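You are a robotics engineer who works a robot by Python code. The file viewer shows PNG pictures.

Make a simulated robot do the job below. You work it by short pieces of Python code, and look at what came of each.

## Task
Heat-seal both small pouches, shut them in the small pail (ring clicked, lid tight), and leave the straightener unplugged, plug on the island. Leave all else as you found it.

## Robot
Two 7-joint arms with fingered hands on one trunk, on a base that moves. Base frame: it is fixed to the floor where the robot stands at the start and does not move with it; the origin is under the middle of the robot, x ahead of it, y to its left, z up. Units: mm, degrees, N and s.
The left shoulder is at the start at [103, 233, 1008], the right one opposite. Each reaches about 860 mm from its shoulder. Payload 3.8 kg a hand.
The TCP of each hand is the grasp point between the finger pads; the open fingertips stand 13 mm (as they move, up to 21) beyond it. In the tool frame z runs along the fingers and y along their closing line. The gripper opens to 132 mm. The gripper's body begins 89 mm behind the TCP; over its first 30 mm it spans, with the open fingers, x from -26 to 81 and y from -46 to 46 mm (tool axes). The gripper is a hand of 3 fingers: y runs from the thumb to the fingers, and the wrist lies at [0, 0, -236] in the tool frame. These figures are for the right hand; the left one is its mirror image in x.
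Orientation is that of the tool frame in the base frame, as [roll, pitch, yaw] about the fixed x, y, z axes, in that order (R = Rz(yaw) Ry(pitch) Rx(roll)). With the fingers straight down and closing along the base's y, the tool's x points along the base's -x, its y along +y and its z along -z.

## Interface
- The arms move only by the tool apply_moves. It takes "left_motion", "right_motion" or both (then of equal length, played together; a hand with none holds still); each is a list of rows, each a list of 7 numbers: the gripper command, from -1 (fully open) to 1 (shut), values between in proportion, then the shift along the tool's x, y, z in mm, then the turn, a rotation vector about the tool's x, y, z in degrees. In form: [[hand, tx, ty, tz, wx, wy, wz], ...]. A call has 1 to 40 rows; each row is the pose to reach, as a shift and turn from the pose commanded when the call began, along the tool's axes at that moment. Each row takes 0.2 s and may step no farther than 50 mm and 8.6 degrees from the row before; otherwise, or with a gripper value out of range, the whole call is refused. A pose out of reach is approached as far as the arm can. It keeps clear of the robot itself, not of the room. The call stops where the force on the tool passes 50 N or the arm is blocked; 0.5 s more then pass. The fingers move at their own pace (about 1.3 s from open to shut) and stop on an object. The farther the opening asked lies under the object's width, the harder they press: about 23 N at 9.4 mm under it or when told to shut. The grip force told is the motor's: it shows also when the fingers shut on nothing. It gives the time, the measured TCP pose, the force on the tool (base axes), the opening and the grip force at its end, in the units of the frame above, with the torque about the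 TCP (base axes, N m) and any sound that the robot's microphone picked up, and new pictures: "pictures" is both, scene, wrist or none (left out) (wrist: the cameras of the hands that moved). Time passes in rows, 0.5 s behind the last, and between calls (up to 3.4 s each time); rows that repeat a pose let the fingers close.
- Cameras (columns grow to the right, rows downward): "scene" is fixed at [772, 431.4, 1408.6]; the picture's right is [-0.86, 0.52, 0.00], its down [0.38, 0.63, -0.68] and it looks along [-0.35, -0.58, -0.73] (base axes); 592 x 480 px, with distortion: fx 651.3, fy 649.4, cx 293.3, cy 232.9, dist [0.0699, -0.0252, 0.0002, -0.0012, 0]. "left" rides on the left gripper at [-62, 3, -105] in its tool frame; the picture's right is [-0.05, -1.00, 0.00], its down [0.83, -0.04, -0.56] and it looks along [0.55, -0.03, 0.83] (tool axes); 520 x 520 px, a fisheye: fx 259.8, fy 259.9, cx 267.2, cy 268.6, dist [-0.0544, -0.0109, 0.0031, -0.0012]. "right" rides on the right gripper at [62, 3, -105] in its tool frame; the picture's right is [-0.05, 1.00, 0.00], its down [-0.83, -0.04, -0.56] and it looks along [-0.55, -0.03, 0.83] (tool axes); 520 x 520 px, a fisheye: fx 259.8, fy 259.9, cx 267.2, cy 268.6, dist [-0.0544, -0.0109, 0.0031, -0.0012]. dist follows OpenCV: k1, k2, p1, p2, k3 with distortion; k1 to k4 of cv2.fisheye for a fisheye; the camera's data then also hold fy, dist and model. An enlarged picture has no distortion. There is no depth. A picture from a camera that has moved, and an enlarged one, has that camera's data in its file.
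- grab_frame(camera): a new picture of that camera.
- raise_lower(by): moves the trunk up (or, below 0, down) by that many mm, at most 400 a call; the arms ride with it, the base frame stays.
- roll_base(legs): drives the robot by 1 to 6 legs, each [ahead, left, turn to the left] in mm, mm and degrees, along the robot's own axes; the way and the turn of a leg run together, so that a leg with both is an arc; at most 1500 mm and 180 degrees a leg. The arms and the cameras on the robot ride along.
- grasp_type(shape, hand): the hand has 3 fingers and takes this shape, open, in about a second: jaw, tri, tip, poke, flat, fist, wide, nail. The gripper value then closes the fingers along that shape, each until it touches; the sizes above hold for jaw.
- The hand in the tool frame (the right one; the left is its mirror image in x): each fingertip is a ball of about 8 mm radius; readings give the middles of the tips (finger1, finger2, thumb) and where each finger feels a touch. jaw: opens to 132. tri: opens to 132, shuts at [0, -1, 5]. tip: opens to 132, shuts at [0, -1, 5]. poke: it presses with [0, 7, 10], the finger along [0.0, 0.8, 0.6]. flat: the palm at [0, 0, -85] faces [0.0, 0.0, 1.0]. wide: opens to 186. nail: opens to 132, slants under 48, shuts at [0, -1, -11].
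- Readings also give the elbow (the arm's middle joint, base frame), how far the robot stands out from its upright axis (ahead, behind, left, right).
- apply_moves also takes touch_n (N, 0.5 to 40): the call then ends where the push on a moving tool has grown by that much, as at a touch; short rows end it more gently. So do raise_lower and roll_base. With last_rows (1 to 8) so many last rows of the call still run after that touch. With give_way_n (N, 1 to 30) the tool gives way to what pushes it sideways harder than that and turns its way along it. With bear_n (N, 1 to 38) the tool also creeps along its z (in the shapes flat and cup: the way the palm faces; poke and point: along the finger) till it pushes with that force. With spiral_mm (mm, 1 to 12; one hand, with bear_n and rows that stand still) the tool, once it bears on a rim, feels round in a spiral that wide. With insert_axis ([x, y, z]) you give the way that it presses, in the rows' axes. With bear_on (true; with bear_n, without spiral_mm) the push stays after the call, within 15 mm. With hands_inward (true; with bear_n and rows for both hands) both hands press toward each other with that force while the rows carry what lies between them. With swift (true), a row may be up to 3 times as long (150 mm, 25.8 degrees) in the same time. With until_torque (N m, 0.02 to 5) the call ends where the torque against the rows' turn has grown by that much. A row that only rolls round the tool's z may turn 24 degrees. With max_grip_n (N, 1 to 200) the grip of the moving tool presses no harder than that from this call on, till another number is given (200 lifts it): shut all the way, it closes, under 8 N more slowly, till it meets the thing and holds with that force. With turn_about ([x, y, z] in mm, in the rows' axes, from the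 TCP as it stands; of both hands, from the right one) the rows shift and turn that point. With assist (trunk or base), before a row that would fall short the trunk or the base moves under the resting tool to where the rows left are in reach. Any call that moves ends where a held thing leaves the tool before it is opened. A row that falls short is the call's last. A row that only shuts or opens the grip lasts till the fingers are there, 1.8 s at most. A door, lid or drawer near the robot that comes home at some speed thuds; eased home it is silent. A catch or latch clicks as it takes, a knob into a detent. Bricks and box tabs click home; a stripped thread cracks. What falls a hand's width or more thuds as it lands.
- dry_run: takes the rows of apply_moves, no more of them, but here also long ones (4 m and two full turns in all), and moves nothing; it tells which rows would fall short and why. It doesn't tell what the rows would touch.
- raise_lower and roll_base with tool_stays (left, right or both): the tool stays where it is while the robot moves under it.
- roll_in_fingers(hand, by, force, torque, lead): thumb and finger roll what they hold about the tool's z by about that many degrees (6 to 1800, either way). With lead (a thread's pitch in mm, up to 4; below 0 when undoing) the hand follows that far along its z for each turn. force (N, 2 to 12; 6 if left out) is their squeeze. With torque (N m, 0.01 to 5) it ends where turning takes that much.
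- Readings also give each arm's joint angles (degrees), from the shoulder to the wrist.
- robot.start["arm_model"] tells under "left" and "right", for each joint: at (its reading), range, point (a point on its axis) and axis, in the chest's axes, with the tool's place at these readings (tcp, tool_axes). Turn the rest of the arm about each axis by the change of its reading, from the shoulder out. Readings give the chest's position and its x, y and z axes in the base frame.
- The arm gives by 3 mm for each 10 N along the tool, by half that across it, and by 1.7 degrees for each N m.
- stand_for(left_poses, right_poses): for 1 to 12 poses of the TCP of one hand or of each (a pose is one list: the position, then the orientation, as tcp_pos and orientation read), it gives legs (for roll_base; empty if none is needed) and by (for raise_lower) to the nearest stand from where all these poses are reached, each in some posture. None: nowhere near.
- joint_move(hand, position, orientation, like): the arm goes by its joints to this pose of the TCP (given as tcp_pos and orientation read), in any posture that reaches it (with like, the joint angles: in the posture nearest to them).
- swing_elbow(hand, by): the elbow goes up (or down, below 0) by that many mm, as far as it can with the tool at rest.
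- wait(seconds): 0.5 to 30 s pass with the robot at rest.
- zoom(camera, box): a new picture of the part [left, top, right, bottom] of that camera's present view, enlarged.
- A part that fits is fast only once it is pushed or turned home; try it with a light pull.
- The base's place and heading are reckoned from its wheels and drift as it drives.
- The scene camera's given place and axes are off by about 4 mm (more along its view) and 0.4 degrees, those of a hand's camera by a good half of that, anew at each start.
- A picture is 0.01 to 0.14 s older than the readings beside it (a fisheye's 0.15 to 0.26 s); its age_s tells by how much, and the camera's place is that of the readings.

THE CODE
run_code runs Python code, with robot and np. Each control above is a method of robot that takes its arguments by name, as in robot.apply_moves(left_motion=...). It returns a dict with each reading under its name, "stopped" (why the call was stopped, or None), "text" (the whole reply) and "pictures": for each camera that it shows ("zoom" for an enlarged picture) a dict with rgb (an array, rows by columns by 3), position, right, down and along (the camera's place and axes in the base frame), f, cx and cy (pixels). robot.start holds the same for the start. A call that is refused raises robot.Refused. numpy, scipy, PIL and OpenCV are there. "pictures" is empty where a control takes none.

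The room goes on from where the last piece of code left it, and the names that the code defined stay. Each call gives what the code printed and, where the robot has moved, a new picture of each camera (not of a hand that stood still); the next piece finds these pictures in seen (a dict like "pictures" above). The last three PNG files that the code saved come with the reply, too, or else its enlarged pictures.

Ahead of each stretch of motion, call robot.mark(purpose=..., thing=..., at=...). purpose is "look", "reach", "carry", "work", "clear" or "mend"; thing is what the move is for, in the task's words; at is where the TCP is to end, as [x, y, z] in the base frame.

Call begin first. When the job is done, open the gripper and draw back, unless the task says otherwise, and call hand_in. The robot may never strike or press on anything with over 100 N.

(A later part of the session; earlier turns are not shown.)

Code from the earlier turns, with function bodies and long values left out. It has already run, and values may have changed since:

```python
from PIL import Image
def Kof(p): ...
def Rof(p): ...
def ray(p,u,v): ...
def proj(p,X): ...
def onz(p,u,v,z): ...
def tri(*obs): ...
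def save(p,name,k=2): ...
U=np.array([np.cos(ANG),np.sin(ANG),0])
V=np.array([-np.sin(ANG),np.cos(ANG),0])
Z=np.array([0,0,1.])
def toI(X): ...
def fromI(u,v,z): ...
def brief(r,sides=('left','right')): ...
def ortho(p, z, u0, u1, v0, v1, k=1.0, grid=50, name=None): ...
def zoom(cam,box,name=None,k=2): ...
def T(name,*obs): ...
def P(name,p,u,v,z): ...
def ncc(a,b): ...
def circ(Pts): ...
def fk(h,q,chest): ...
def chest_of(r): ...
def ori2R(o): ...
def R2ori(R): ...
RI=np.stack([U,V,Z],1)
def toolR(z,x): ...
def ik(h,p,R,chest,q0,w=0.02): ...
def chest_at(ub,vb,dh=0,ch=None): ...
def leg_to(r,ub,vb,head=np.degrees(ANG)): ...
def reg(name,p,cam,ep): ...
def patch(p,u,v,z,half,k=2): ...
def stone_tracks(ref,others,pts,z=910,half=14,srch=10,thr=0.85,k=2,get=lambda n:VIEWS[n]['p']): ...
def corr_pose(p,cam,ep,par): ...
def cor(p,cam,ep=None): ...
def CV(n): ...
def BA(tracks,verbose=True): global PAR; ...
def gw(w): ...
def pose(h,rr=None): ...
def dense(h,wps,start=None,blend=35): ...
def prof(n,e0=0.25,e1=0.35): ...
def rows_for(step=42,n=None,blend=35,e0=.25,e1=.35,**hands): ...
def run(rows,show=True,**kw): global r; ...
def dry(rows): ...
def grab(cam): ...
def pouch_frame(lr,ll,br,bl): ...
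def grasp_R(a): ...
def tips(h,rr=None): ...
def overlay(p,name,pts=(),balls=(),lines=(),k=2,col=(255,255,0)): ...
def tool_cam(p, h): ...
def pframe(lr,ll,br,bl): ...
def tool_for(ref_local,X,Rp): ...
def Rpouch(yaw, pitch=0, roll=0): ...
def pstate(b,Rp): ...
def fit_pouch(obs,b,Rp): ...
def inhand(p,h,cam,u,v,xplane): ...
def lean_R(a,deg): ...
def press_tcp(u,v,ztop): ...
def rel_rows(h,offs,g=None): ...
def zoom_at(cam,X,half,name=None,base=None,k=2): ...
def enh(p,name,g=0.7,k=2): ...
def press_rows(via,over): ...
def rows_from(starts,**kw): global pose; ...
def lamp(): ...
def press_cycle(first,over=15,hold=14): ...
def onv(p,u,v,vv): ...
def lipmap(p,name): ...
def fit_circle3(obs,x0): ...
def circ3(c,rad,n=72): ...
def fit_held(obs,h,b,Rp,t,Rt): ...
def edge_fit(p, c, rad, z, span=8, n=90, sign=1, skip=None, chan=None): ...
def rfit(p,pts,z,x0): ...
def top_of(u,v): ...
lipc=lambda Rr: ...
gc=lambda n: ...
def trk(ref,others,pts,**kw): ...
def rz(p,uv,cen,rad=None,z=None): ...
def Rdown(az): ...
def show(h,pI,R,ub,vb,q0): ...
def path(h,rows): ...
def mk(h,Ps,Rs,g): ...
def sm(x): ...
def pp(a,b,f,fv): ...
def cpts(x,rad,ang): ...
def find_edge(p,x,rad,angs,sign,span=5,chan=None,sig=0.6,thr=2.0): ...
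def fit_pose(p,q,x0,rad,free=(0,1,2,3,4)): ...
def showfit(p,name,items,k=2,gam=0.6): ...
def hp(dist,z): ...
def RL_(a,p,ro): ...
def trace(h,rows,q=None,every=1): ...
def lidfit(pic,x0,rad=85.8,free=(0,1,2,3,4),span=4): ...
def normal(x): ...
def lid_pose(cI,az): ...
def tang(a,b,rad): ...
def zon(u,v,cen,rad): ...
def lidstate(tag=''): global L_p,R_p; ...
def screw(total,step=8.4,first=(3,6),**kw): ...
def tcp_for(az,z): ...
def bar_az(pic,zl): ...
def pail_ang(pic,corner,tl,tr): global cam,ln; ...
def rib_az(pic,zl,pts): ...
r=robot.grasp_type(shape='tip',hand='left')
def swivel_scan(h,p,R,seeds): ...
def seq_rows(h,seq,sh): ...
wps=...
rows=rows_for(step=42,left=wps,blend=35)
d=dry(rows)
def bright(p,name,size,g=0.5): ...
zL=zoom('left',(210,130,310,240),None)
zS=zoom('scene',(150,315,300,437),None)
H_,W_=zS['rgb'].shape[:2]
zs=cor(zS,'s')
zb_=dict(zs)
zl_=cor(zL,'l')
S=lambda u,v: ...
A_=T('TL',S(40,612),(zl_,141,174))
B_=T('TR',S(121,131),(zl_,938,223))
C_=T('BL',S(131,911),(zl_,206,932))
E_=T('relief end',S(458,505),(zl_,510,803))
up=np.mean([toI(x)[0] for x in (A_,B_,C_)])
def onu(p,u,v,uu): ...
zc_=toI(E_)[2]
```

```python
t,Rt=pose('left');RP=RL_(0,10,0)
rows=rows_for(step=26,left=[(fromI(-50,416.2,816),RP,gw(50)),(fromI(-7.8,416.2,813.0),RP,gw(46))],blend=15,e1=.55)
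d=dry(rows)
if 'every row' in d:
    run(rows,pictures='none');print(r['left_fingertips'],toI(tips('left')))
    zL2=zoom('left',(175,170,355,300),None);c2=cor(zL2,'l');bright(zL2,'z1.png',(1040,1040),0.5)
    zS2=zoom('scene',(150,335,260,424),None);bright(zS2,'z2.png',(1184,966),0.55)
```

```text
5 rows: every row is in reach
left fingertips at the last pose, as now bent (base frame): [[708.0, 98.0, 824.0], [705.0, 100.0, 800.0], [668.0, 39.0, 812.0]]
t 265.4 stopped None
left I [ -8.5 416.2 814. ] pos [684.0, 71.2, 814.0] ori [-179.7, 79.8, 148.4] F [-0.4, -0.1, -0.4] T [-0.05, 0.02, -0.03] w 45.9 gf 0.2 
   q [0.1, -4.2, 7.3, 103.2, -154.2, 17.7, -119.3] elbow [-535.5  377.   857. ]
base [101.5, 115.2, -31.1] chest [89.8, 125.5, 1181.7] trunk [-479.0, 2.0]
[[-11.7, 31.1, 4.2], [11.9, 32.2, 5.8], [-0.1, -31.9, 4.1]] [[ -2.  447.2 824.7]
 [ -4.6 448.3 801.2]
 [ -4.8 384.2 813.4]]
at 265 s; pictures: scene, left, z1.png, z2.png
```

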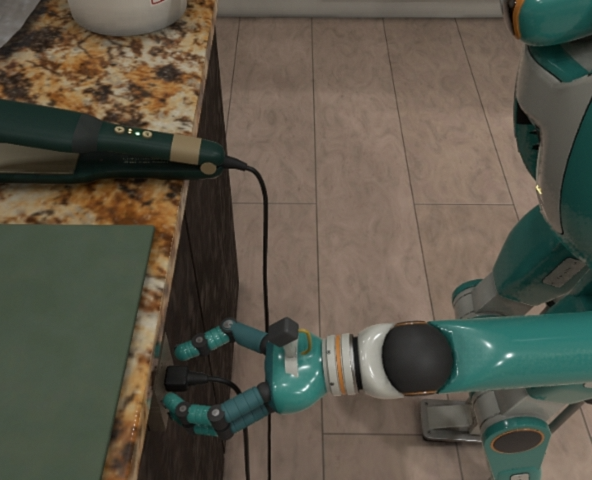

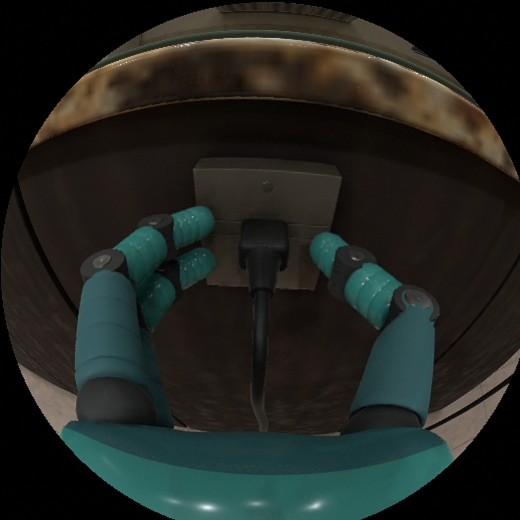

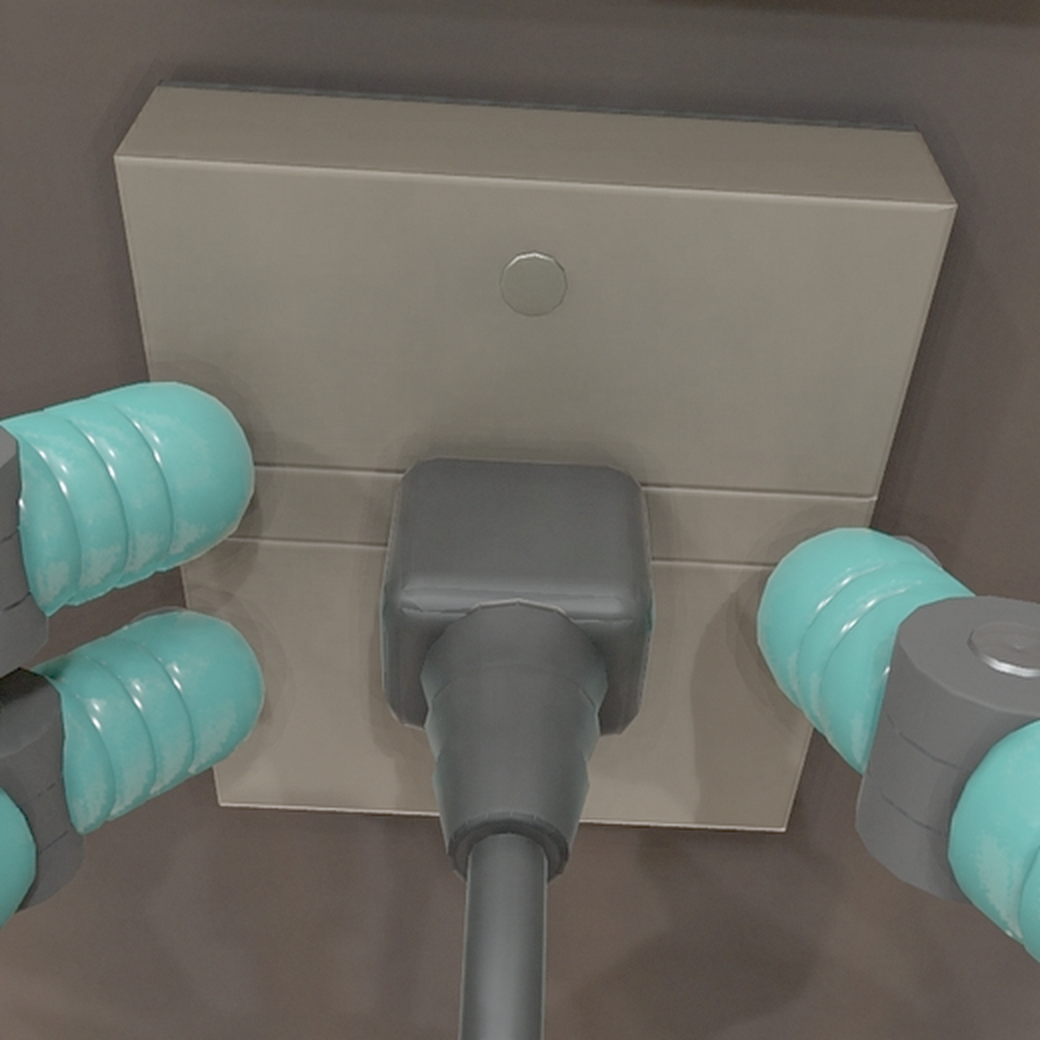

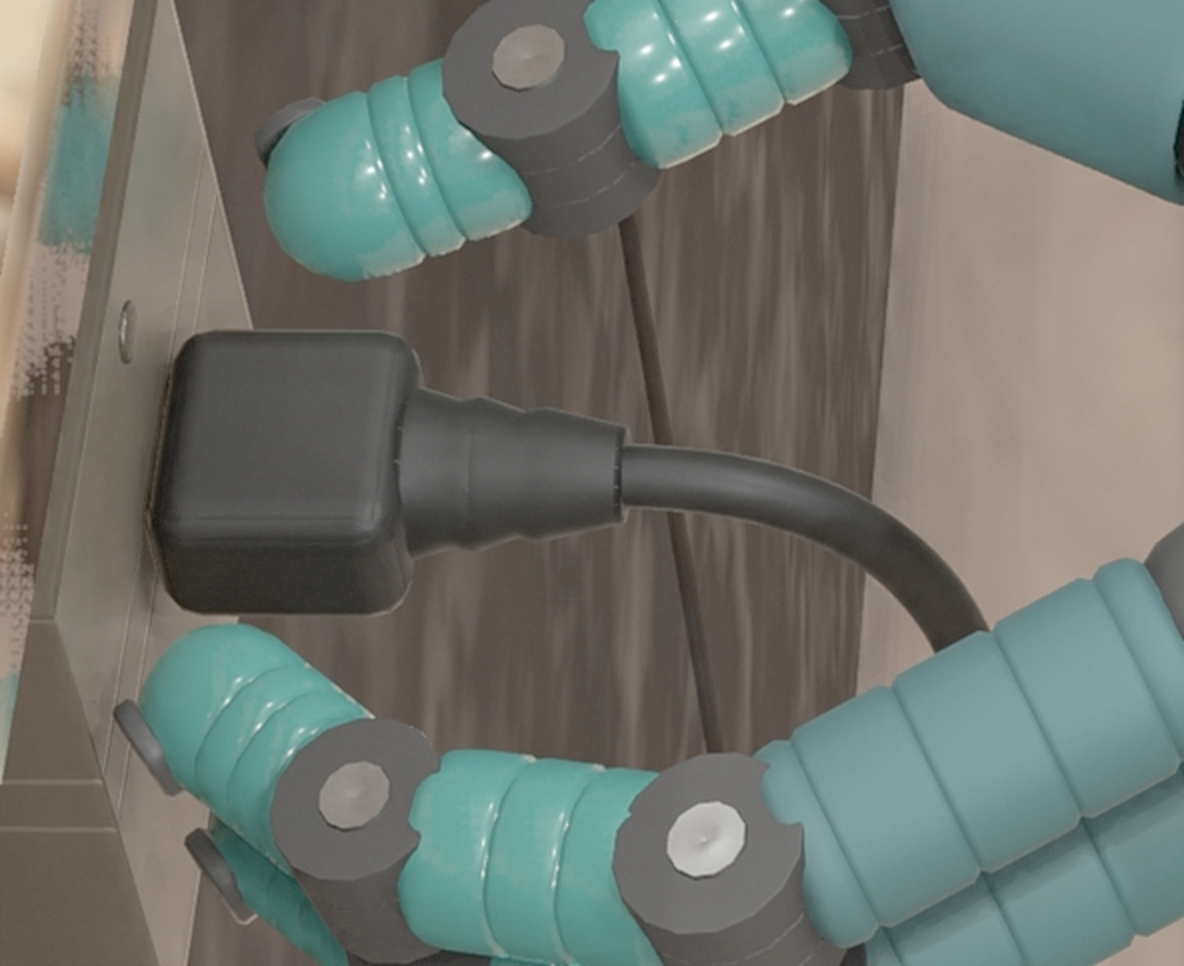

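```python
s2=cor(zS2,'s');s2['position']=s2['position']-U*4.9
th_=toI(T('thumb',(s2,352,197),(c2,843,612)));uf=toI(T('upper',(s2,228,708),(c2,163,470)));re=toI(T('relief end',(s2,622,474),(c2,508,852)));sw=toI(T('screw',(s2,127,331),(c2,534,284)))
body=np.array([sw[0]-11.5,re[1],re[2]]);print('body centre',body)
lf=uf+toI(tips('left'))[1]*0+(pose('left')[1]@np.array([24,0,0]))@RI
mid=((uf+lf)/2+th_)/2;print('fingers mid',(uf+lf)/2,'all',mid,'offset',body-mid)
```

```text
thumb [ -3.9 384.6 812.8] [0.2, 0.2]
upper [ -0.7 446.9 823.7] [0.5, 0.5]
relief end [-33.  415.3 811.2] [0.3, 0.3]
screw [ 11.  414.8 836.9] [0.1, 0.1]
body centre [ -0.5 415.3 811.2]
fingers mid [ -2.8 446.9 811.9] all [ -3.3 415.8 812.3] offset [ 2.9 -0.5 -1.2]
at 265 s; pictures: none, as the robot has not moved
```

```python
d=U*1.8-V*0.3-Z*0.9
rows=rel_rows('left',[d,d,d,d,d],g=1.);rows['left_motion'][0][0]=gw(42)
run(rows,pictures='none',max_grip_n=200);print(r['left_fingertips'],toI(tips('left')))
zL2=zoom('left',(175,170,355,300),None);bright(zL2,'z1.png',(1040,1040),0.5)
```

```text
t 267.8 stopped None
left I [ -6.3 416.6 811.2] pos [686.1, 70.4, 811.2] ori [-179.3, 79.8, 149.1] F [-0.1, -0.4, -0.2] T [-0.06, 0.01, 0.04] w 20.0 gf 19.7 
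   q [0.4, -4.2, 7.2, 102.6, -154.2, 17.5, -119.3] elbow [-536.3  378.8  859.8]
base [101.5, 115.2, -31.1] chest [89.9, 125.5, 1181.7] trunk [-479.0, 2.0]
  > left_mean force: [-0.44, 0.33, 0.21]
  > left_touch: [[-10.2, 12.1, 4.5], [8.5, 13.0, 4.2], [0.1, -12.2, 4.2]]
  > right_mean force: [-0.21, -0.2, -0.13]
[[-12.0, 17.7, 5.2], [11.7, 16.5, 5.2], [-0.1, -17.7, 4.3]] [[  1.  434.3 822.1]
 [ -3.2 433.1 798.7]
 [ -2.2 398.9 810.6]]
at 268 s; pictures: scene, left, z1.png
```

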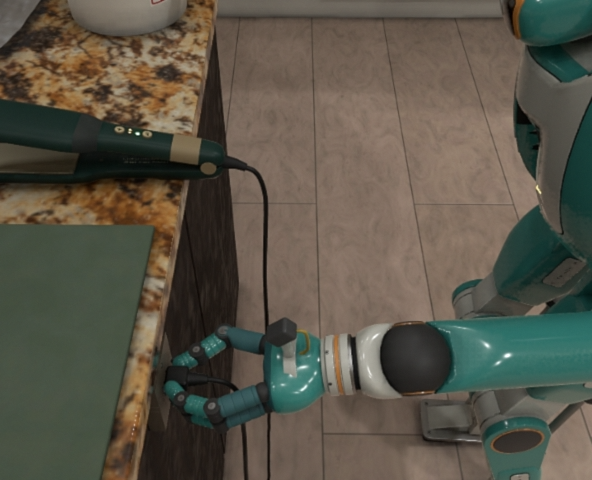

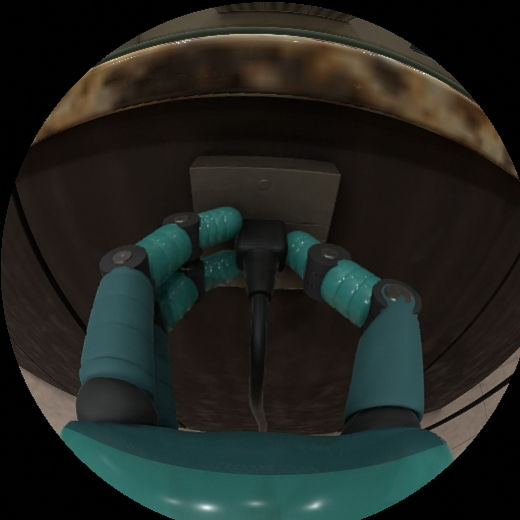

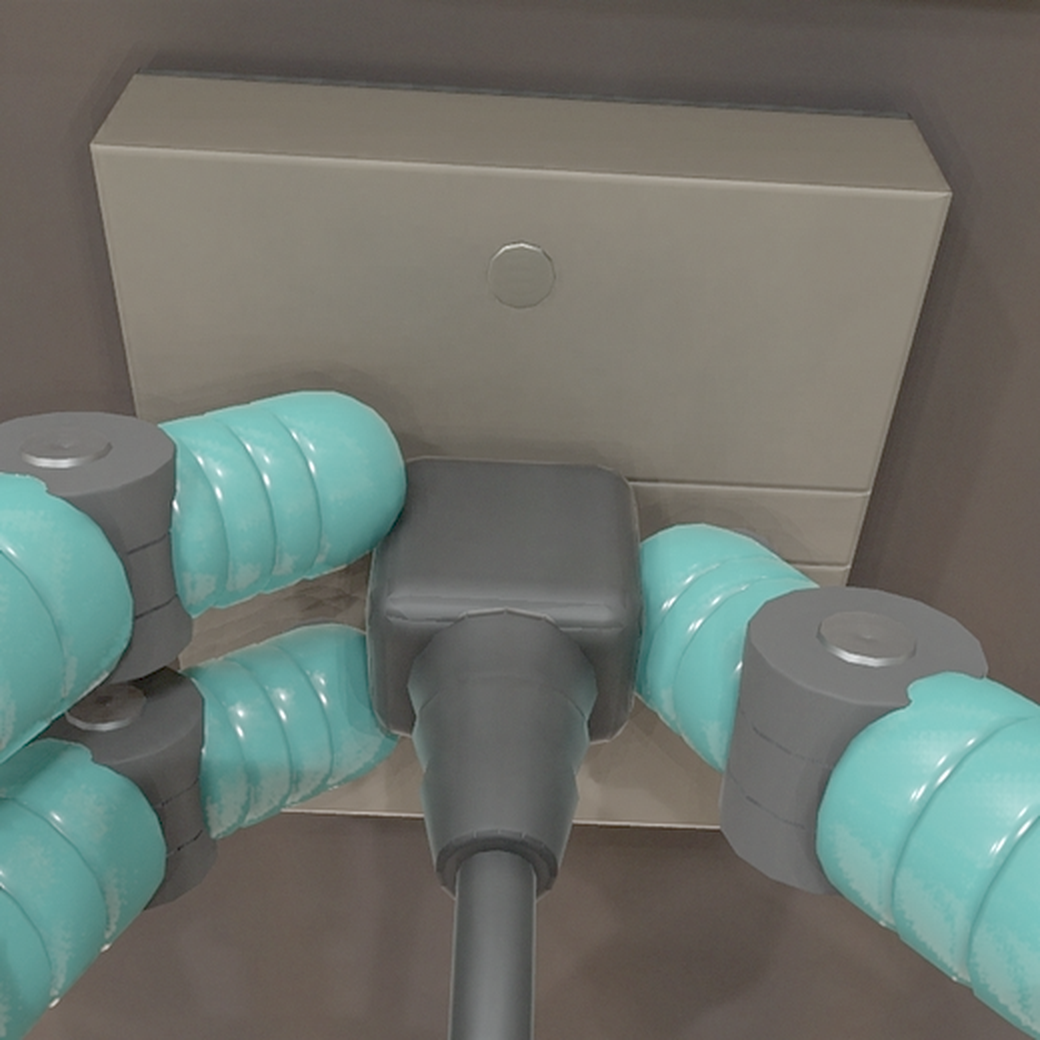

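```python
robot.mark(purpose='work',thing='plug',at=[float(x) for x in pose('left')[0]-U*46])
rows=rel_rows('left',[-U*x for x in (3,7,11,16,22,30,39,46)])
d=dry(rows)
if 'every row' in d:
    run(rows,pictures='none');print(r['left_fingertips'])
    zL3=zoom('left',(175,170,355,300),None);bright(zL3,'z1.png',(1040,1040),0.5)
    zS3=zoom('scene',(150,335,290,448),None);bright(zS3,'z2.png',(1184,966),0.55)
```

```text
8 rows: every row is in reach
left fingertips at the last pose, as now bent (base frame): [[661.0, 106.0, 823.0], [657.0, 107.0, 800.0], [640.0, 77.0, 812.0]]
t 269.8 stopped None
left I [-53.  416.2 812.2] pos [646.0, 94.3, 812.2] ori [-179.7, 79.8, 148.6] F [-0.1, 0.7, 0.3] T [-0.05, -0.01, 0.06] w 19.9 gf 24.0 
   q [-8.0, -3.7, 4.2, 109.5, -152.8, 16.5, -119.5] elbow [-580.5  376.4  859.3]
base [101.6, 115.2, -31.1] chest [89.9, 125.6, 1181.7] trunk [-479.0, 2.0]
  > left_touch: [[-10.8, 13.1, 4.6], [8.8, 12.8, 3.7], [0.0, -11.0, 4.4]]
  > heard: pop
[[-12.0, 17.7, 5.2], [11.7, 16.5, 5.2], [-0.3, -17.2, 3.7]]
at 270 s; pictures: scene, left, z1.png, z2.png
```

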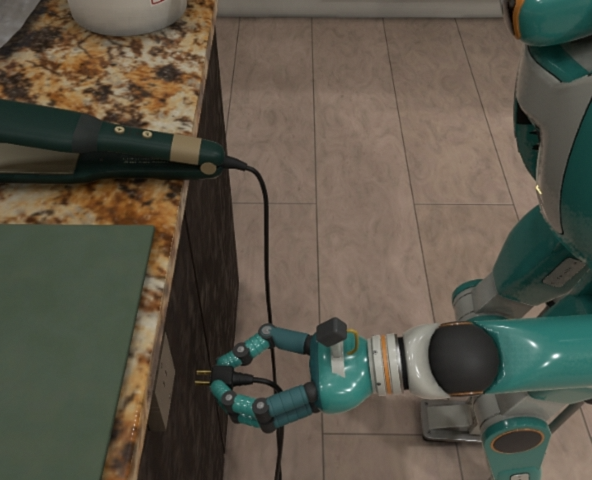

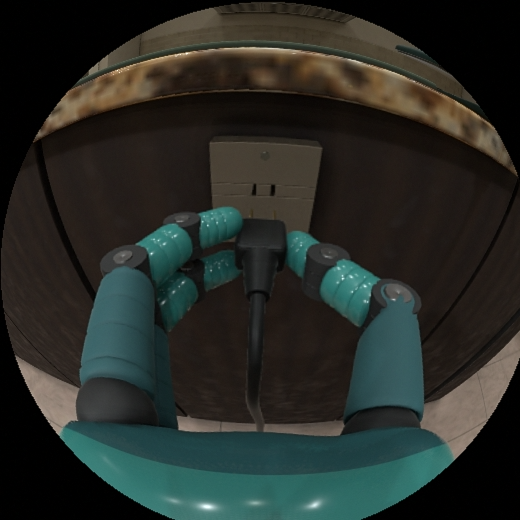

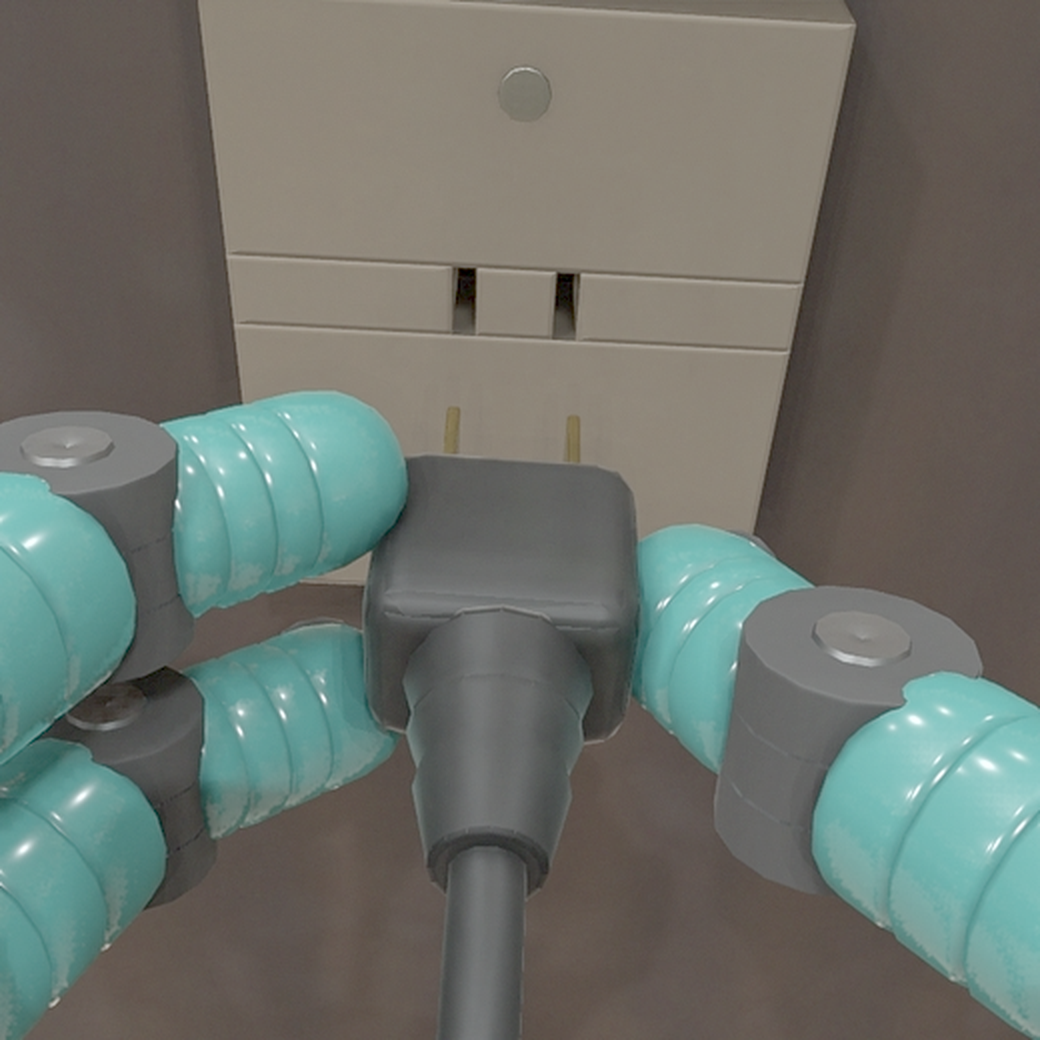

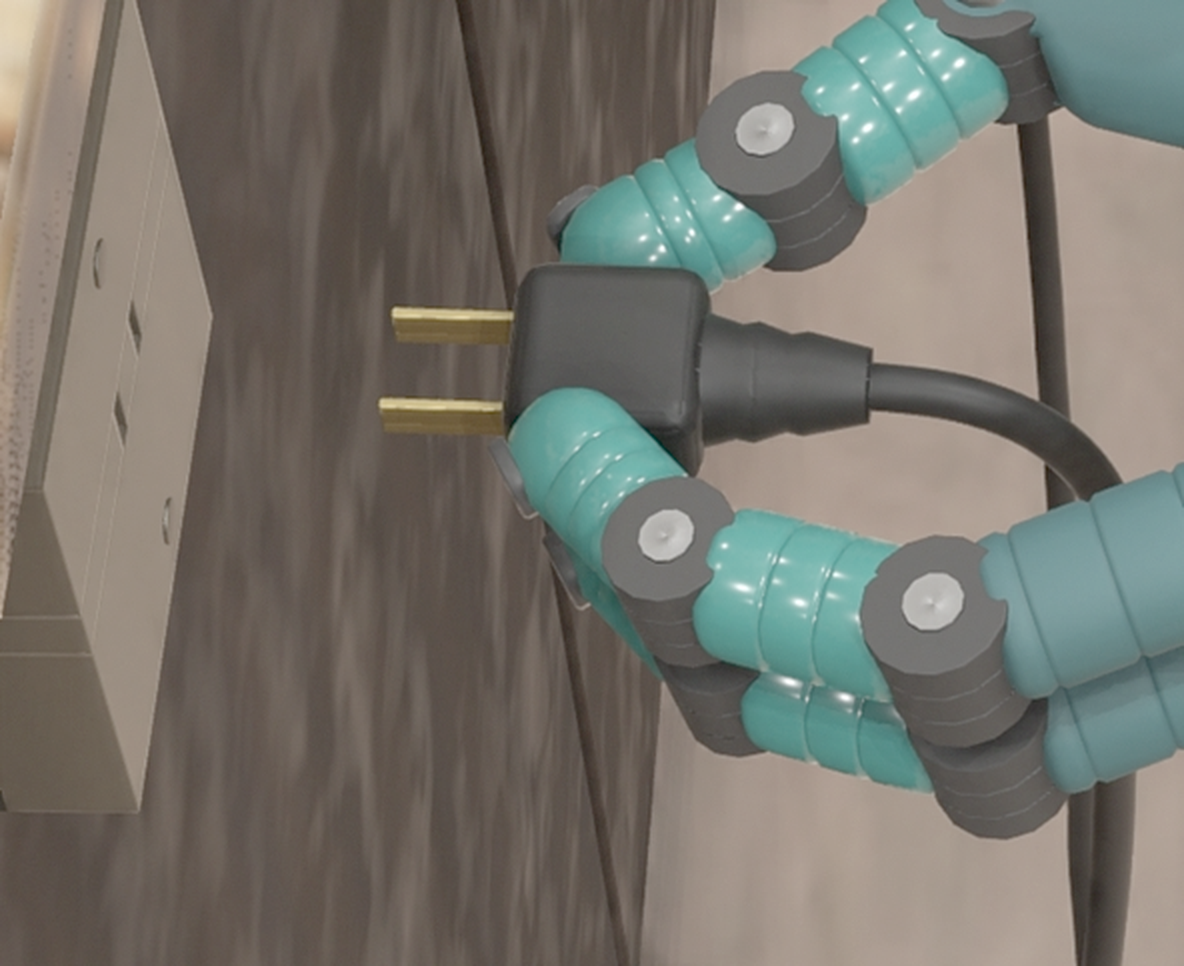

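```python
for ro in (15,-15): print(ro,'finger side z',round((RL_(-12,25,ro)@np.array([0,1,0]))[2],2))
RO=-15 if (RL_(-12,25,-15)@np.array([0,1,0]))[2]>0 else 15
wps=[(fromI(-68,405,870),RL_(-6,11,0),1.),(fromI(-66,335,985),RL_(-20,14,RO*.2),1.),(fromI(-64,190,1005),RL_(-25,18,RO*.5),1.),(fromI(-10,85,990),RL_(-20,22,RO*.8),1.),(fromI(160,66,968),RL_(-13,25,RO),1.),(fromI(192,62,944),RL_(-12,25,RO),1.)]
rows=rows_for(step=38,left=wps,blend=40)
d=dry(rows);trace('left',rows,every=3)
if 'every row' in d:
    robot.mark(purpose='carry',thing='plug',at=[float(x) for x in fromI(192,62,927)])
    run(rows,pictures='none')
    save(grab('scene'),'s.png');save(grab('left'),'l.png')
```

```text
15 finger side z 0.23
-15 finger side z -0.23
23 rows: left hand would fall short: row 9, 10, 11, 12, 13, 14, 15, 16, 17, 18, 19, 20, 21, 22, 23 (row 9: the arm would meet the robot's body; short by 17.0 mm and 1.0 degrees; another posture of the arm reaches the last pose; with assist the robot looks for a place from which the rows are in reach)
left fingertips at the last pose, as now bent (base frame): [[691.0, -333.0, 955.0], [687.0, -323.0, 934.0], [662.0, -348.0, 937.0]]
1 [-56. 414. 825.] [  -8.   -3.    4.  113. -153.   20. -119.] 0.0 el [-585.  380.  861.] wr [-288.  420.  868.] clear 435
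4 [-67. 393. 888.] [  -8.   -1.    4.  125. -153.   35. -116.] 0.0 el [-584.  391.  861.] wr [-296.  426.  935.] clear 422
7 [-66. 334. 974.] [   2.    1.    3.  137. -156.   58. -111.] 0.0 el [-526.  402.  855.] wr [-283.  408. 1030.] clear 377
10 [ -64.  229. 1000.] [   7.  -23.   -1.  136. -164.   70. -131.] 4.5 el [-501.  269.  882.] wr [-271.  319. 1068.] clear 290
13 [-30. 124. 996.] [  13.  -23.   -7.  121. -164.   60. -132.] 16.9 el [-475.  264.  887.] wr [-235.  207. 1078.] clear 187
16 [ 56.  78. 981.] [  29.  -23.    1.   98. -164.   49. -133.] 19.9 el [-403.  257.  910.] wr [-151.  142. 1074.] clear 97
19 [139.  68. 969.] [  92.   21.  -90.   75. -162.   55.   -9.] 0.0 el [-181.  381. 1161.] wr [ -69.  120. 1067.] clear 65
22 [184.  63. 950.] [  91.   13.  -91.   57. -160.   46.  -13.] 0.0 el [-187.  341. 1144.] wr [ -25.  108. 1049.] clear 65
23 [192.  62. 944.] [  91.   11.  -91.   52. -160.   43.  -13.] 0.0 el [-190.  332. 1139.] wr [ -17.  106. 1044.] clear 67
at 270 s; pictures: scene
```

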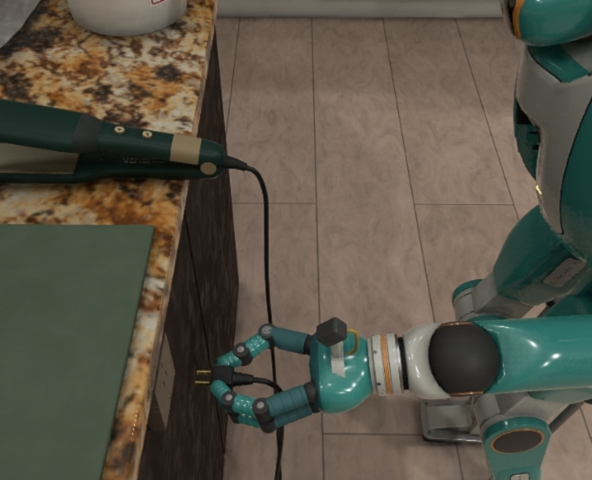

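```python
best=None
for yw,pt,ye,pe_ in [(-35,24,-24,30),(-40,26,-26,32),(-35,32,-22,36),(-45,30,-28,34),(-30,38,-18,42)]:
    wps=[(fromI(-68,405,870),RL_(-10,11,0),1.),(fromI(-66,335,985),RL_(yw+6,pt-8,3),1.),(fromI(-66,190,1005),RL_(yw,pt,7),1.),(fromI(-10,75,990),RL_(yw+3,pt+3,12),1.),(fromI(155,48,968),RL_(ye-1,pe_,15),1.),(fromI(185,40,946),RL_(ye,pe_,15),1.)]
    rows=rows_for(step=38,left=wps,blend=40)
    r2={'left_motion':rows['left_motion']};tx=robot.dry_run(**r2)['text'].splitlines()[0];print(yw,pt,ye,pe_,len(rows['left_motion']),tx)
    if 'every row' in tx and best is None: best=(rows,ye,pe_)
if best: trace('left',best[0],every=3)
```

```text
-35 24 -24 30 24 left hand would fall short: row 13, 14, 15, 16, 17 (row 13: joint 5 at its end (1 is at the shoulder); short by 23.0 mm and 1.0 degrees; another posture of the arm reaches the last pose; with assist the robot looks for a place from which the rows are in reach)
-40 26 -26 32 24 every row is in reach
-35 32 -22 36 24 every row is in reach
-45 30 -28 34 25 every row is in reach
-30 38 -18 42 24 every row is in reach
1 [-56. 414. 825.] [  -8.   -2.    4.  112. -152.   20. -119.] 0.0 el [-585.  388.  861.] wr [-288.  424.  867.] clear 436
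4 [-67. 395. 884.] [  -8.    7.    3.  124. -146.   34. -116.] 0.0 el [-582.  435.  863.] wr [-291.  447.  933.] clear 427
7 [-66. 341. 968.] [   5.   19.    4.  133. -136.   58. -108.] 0.0 el [-507.  503.  873.] wr [-261.  456. 1037.] clear 395
10 [-66. 243. 998.] [  19.   16.   -7.  134. -146.   73. -100.] 0.0 el [-426.  474.  879.] wr [-237.  376. 1090.] clear 321
13 [-42. 140. 998.] [  31.    7.  -20.  124. -161.   78.  -96.] 0.0 el [-364.  408.  894.] wr [-205.  271. 1107.] clear 229
16 [ 26.  69. 985.] [  50.   14.  -36.  104. -164.   68.  -76.] 0.0 el [-274.  415.  962.] wr [-142.  186. 1102.] clear 129
19 [114.  55. 973.] [  60.    9.  -35.   80. -164.   59.  -77.] 0.0 el [-241.  374. 1002.] wr [ -61.  154. 1096.] clear 68
22 [168.  45. 958.] [  68.    4.  -35.   60. -163.   50.  -78.] 0.0 el [-225.  338. 1036.] wr [ -11.  134. 1083.] clear 49
24 [185.  40. 946.] [  71.    2.  -34.   50. -163.   44.  -79.] 0.0 el [-222.  321. 1049.] wr [   5.  128. 1071.] clear 45
at 270 s; pictures: scene
```

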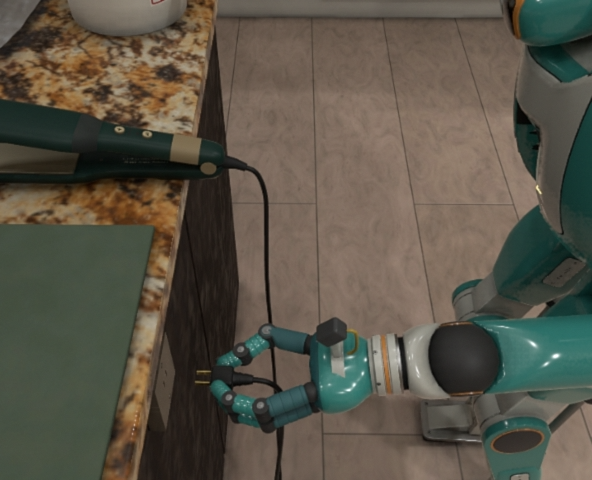

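```python
yw,pt,ye,pe_=-43,29,-27,33
wps=[(fromI(-68,405,870),RL_(-10,11,0),1.),(fromI(-68,335,985),RL_(yw+6,pt-8,3),1.),(fromI(-70,190,1005),RL_(yw,pt,7),1.),(fromI(-15,70,990),RL_(yw+3,pt+3,12),1.),(fromI(155,45,968),RL_(ye-1,pe_,15),1.),(fromI(185,36,946),RL_(ye,pe_,15),1.)]
rows=rows_for(step=38,left=wps,blend=40)
d=dry(rows)
if 'every row' in d:
    robot.mark(purpose='carry',thing='plug',at=[float(x) for x in fromI(185,36,929)])
    run(rows,pictures='none')
    save(grab('scene'),'s.png');save(grab('left'),'l.png')
```

```text
25 rows: every row is in reach
left fingertips at the last pose, as now bent (base frame): [[672.0, -358.0, 956.0], [670.0, -344.0, 936.0], [639.0, -363.0, 939.0]]
t 275.6 stopped None
left I [186.1  36.7 945.7] pos [653.2, -354.2, 945.7] ori [158.7, 53.8, 96.2] F [-0.8, 1.2, -0.3] T [0.03, 0.01, 0.0] w 20.1 gf 15.6 
   q [74.7, 5.0, -43.0, 49.2, -156.0, 43.3, -74.8] elbow [-212.4  328.6 1068. ]
base [101.5, 115.2, -31.1] chest [90.5, 125.1, 1181.0] trunk [-479.0, 2.0]
  > left_touch: [[-10.9, 12.0, 5.5], [7.0, 12.5, 3.9], [0.4, -12.1, 3.6]]
at 277 s; pictures: scene, left, s.png, l.png
```

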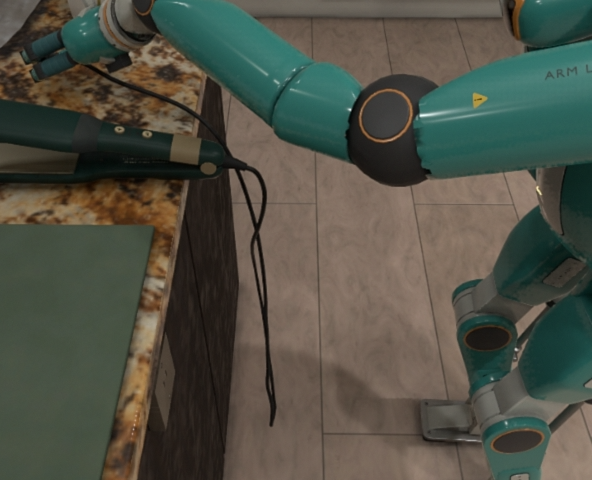

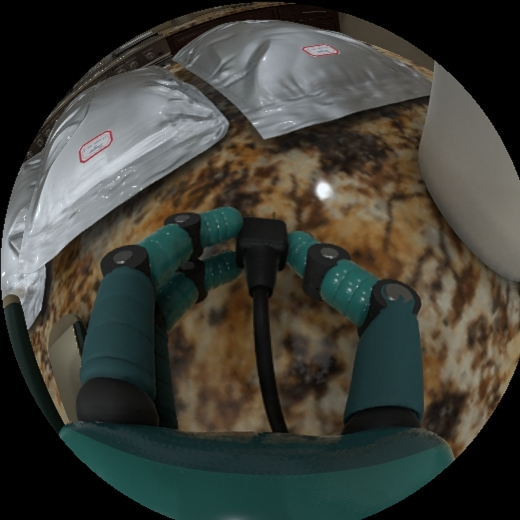

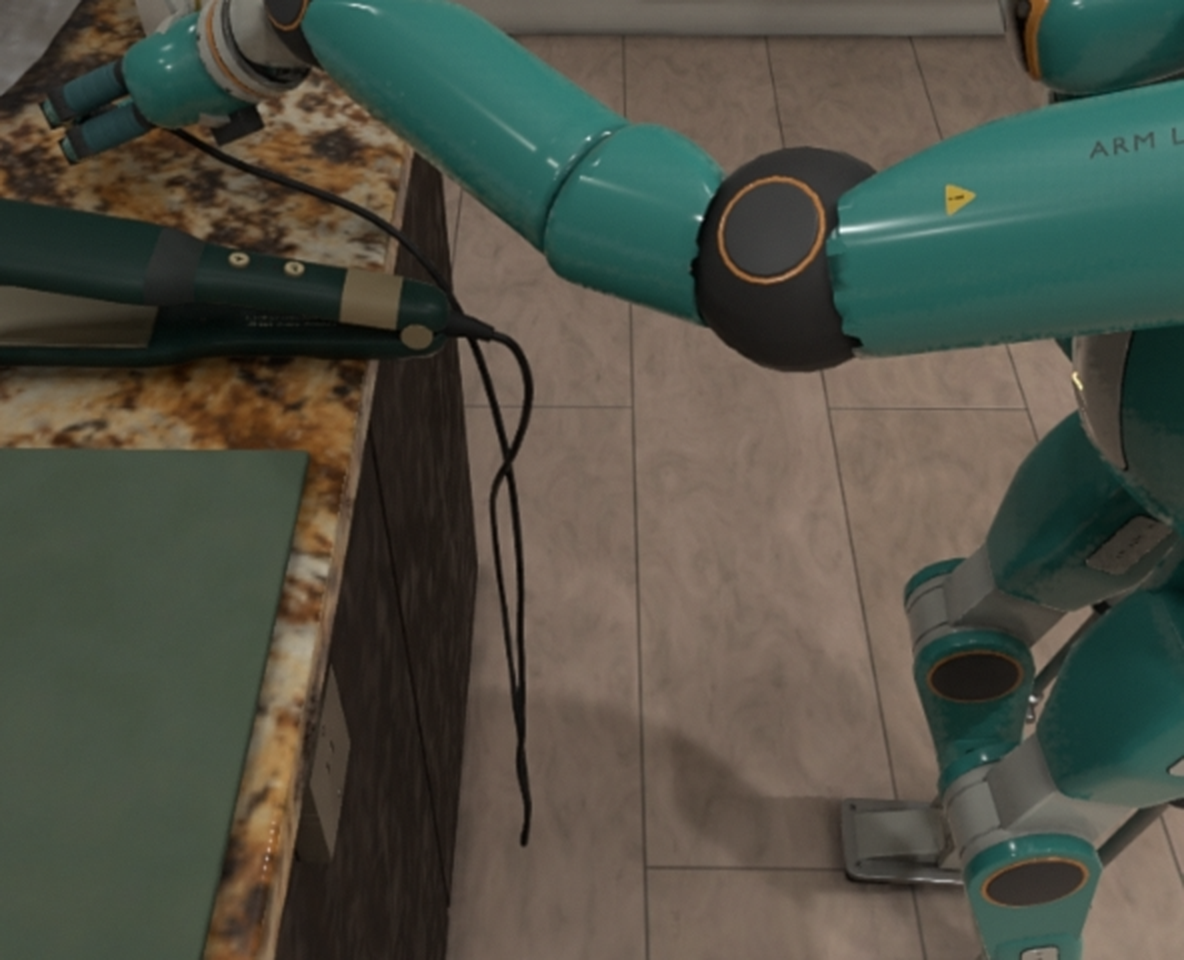

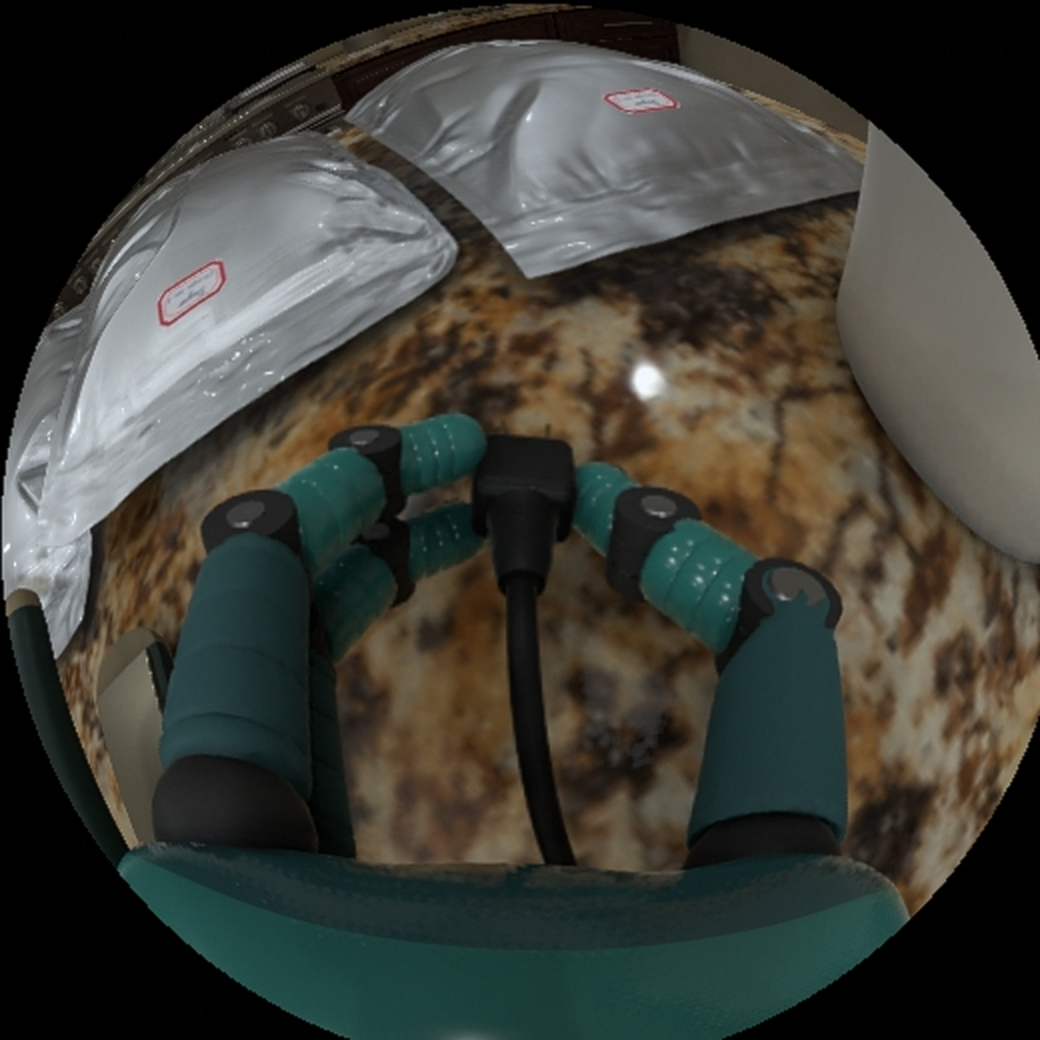

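```python
r=robot.wait(seconds=2);print([l for l in r['text'].splitlines() if 'force' in l or 'torque' in l])
F=np.array(r.get('left_mean force',r['left_contact_force']));print('I',RI.T@F)
zS4=zoom('scene',(170,100,330,440),None);bright(zS4,'z2.png',(1184,966),0.6)
```

```text
['left_contact_force: [-0.3, 1.0, -0.1]', 'left_mean force: [-0.98, 0.48, -0.39]', 'left_torque: [0.03, 0.03, 0.03]', 'left_finger_force: 16.1', 'right_contact_force: [-0.1, -0.2, -0.3]', 'right_mean force: [0.01, 0.04, -0.29]', 'right_torque: [0.03, 0.04, -0.02]', 'right_finger_force: 0.1']
I [-1.1 -0.1 -0.4]
at 280 s; pictures: scene, z2.png
```

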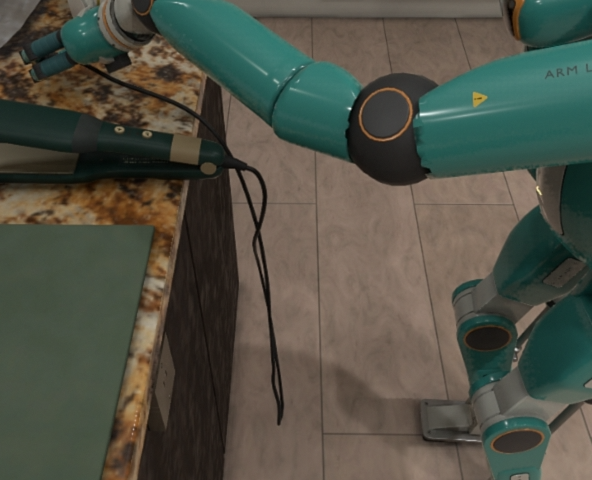

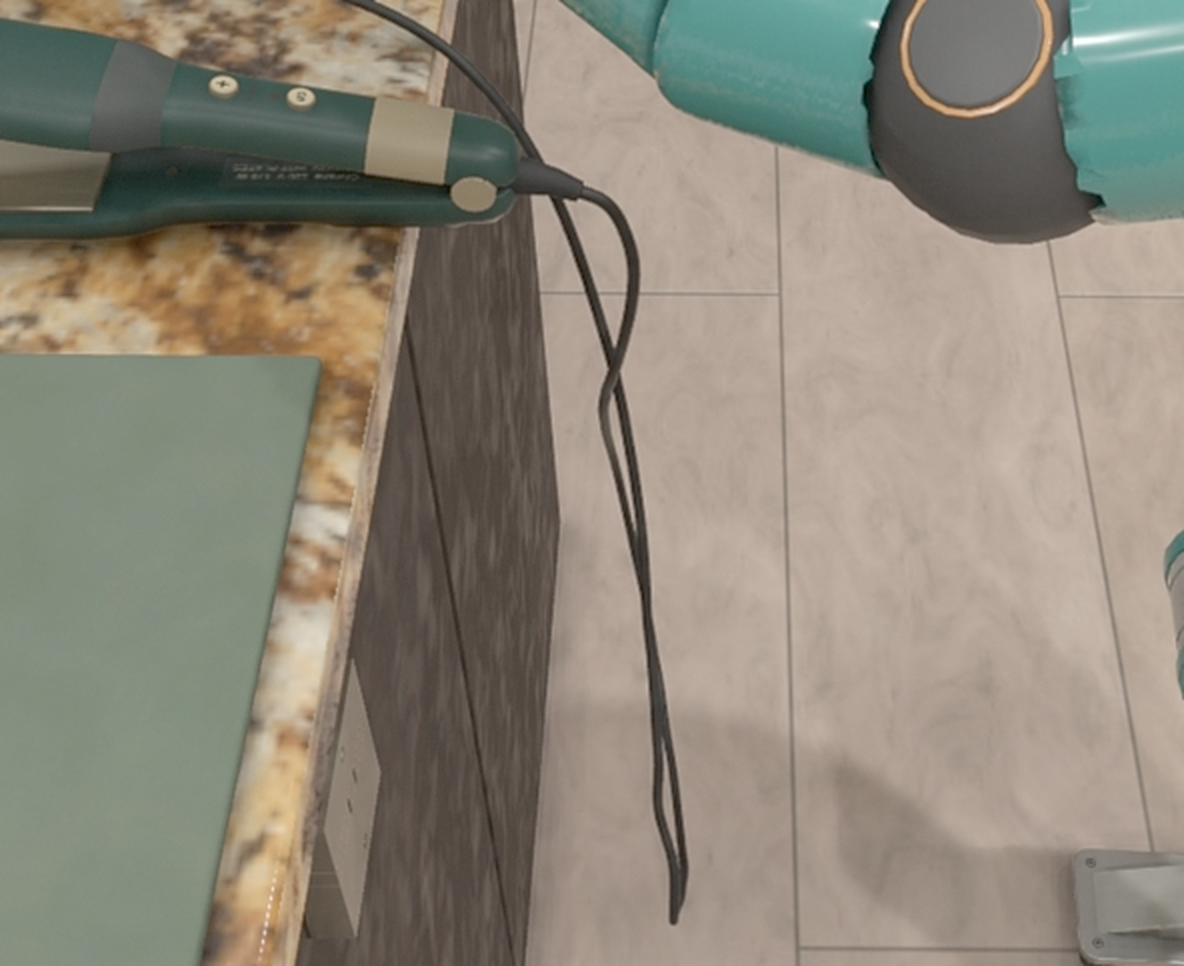

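```python
back=-(RI@np.array([np.cos(np.radians(-27)),np.sin(np.radians(-27)),0]))
rows=rel_rows('left',[back*4-Z*5,back*8-Z*10,back*10-Z*13])
d=dry(rows)
run(rows,pictures='none')
r=robot.wait(seconds=2);print([l for l in r['text'].splitlines() if 'mean' in l or 'touch' in l])
print('I',RI.T@np.array(r['left_mean force']))
```

```text
3 rows: every row is in reach
left fingertips at the last pose, as now bent (base frame): [[666.0, -350.0, 942.0], [664.0, -335.0, 924.0], [635.0, -356.0, 926.0]]
t 281.4 stopped None
left I [176.   40.8 931.8] pos [646.7, -345.4, 931.8] ori [158.6, 53.8, 96.2] F [0.0, -0.5, -0.4] T [0.03, 0.02, 0.05] w 19.8 gf 16.2 
   q [73.3, 7.0, -47.4, 52.1, -156.0, 42.8, -70.7] elbow [-210.2  340.6 1060.1]
base [101.5, 115.2, -31.1] chest [90.2, 125.3, 1181.3] trunk [-479.0, 2.0]
  > left_touch: [[-12.1, 12.1, 5.2], [7.3, 13.0, 3.8], [0.0, -11.1, 4.5]]
['left_mean force: [-0.41, 0.23, 0.04]', 'left_touch: [[-10.9, 11.8, 5.1], [6.4, 14.4, 4.1], [-0.8, -11.1, 2.3]]', 'right_mean force: [0.1, -0.16, 0.09]']
I [-0.5 -0.   0. ]
at 283 s; pictures: scene, left
```

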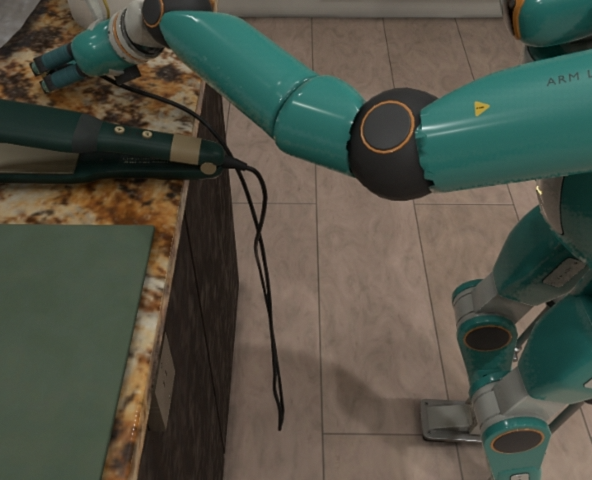

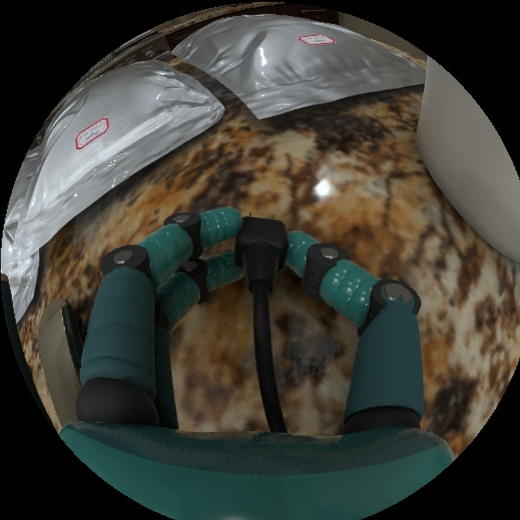

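```python
r=robot.wait(seconds=15);print([l for l in r['text'].splitlines() if 'mean' in l])
print('I left',np.round(RI.T@np.array(r['left_mean force']),2).tolist(),'right',np.round(RI.T@np.array(r['right_mean force']),2).tolist())
zS5=zoom('scene',(20,20,260,215),None);bright(zS5,'z2.png',(1184,966),0.6)
zR=zoom('right',(60,30,220,130),None);bright(zR,'z1.png',(1040,1040),0.5)
```

```text
['left_mean force: [-0.54, 0.36, -0.12]', 'right_mean force: [-0.09, -0.02, -0.01]']
I left [-0.65, 0.03, -0.12] right [-0.07, -0.06, -0.01]
at 298 s; pictures: scene, z2.png, z1.png
```

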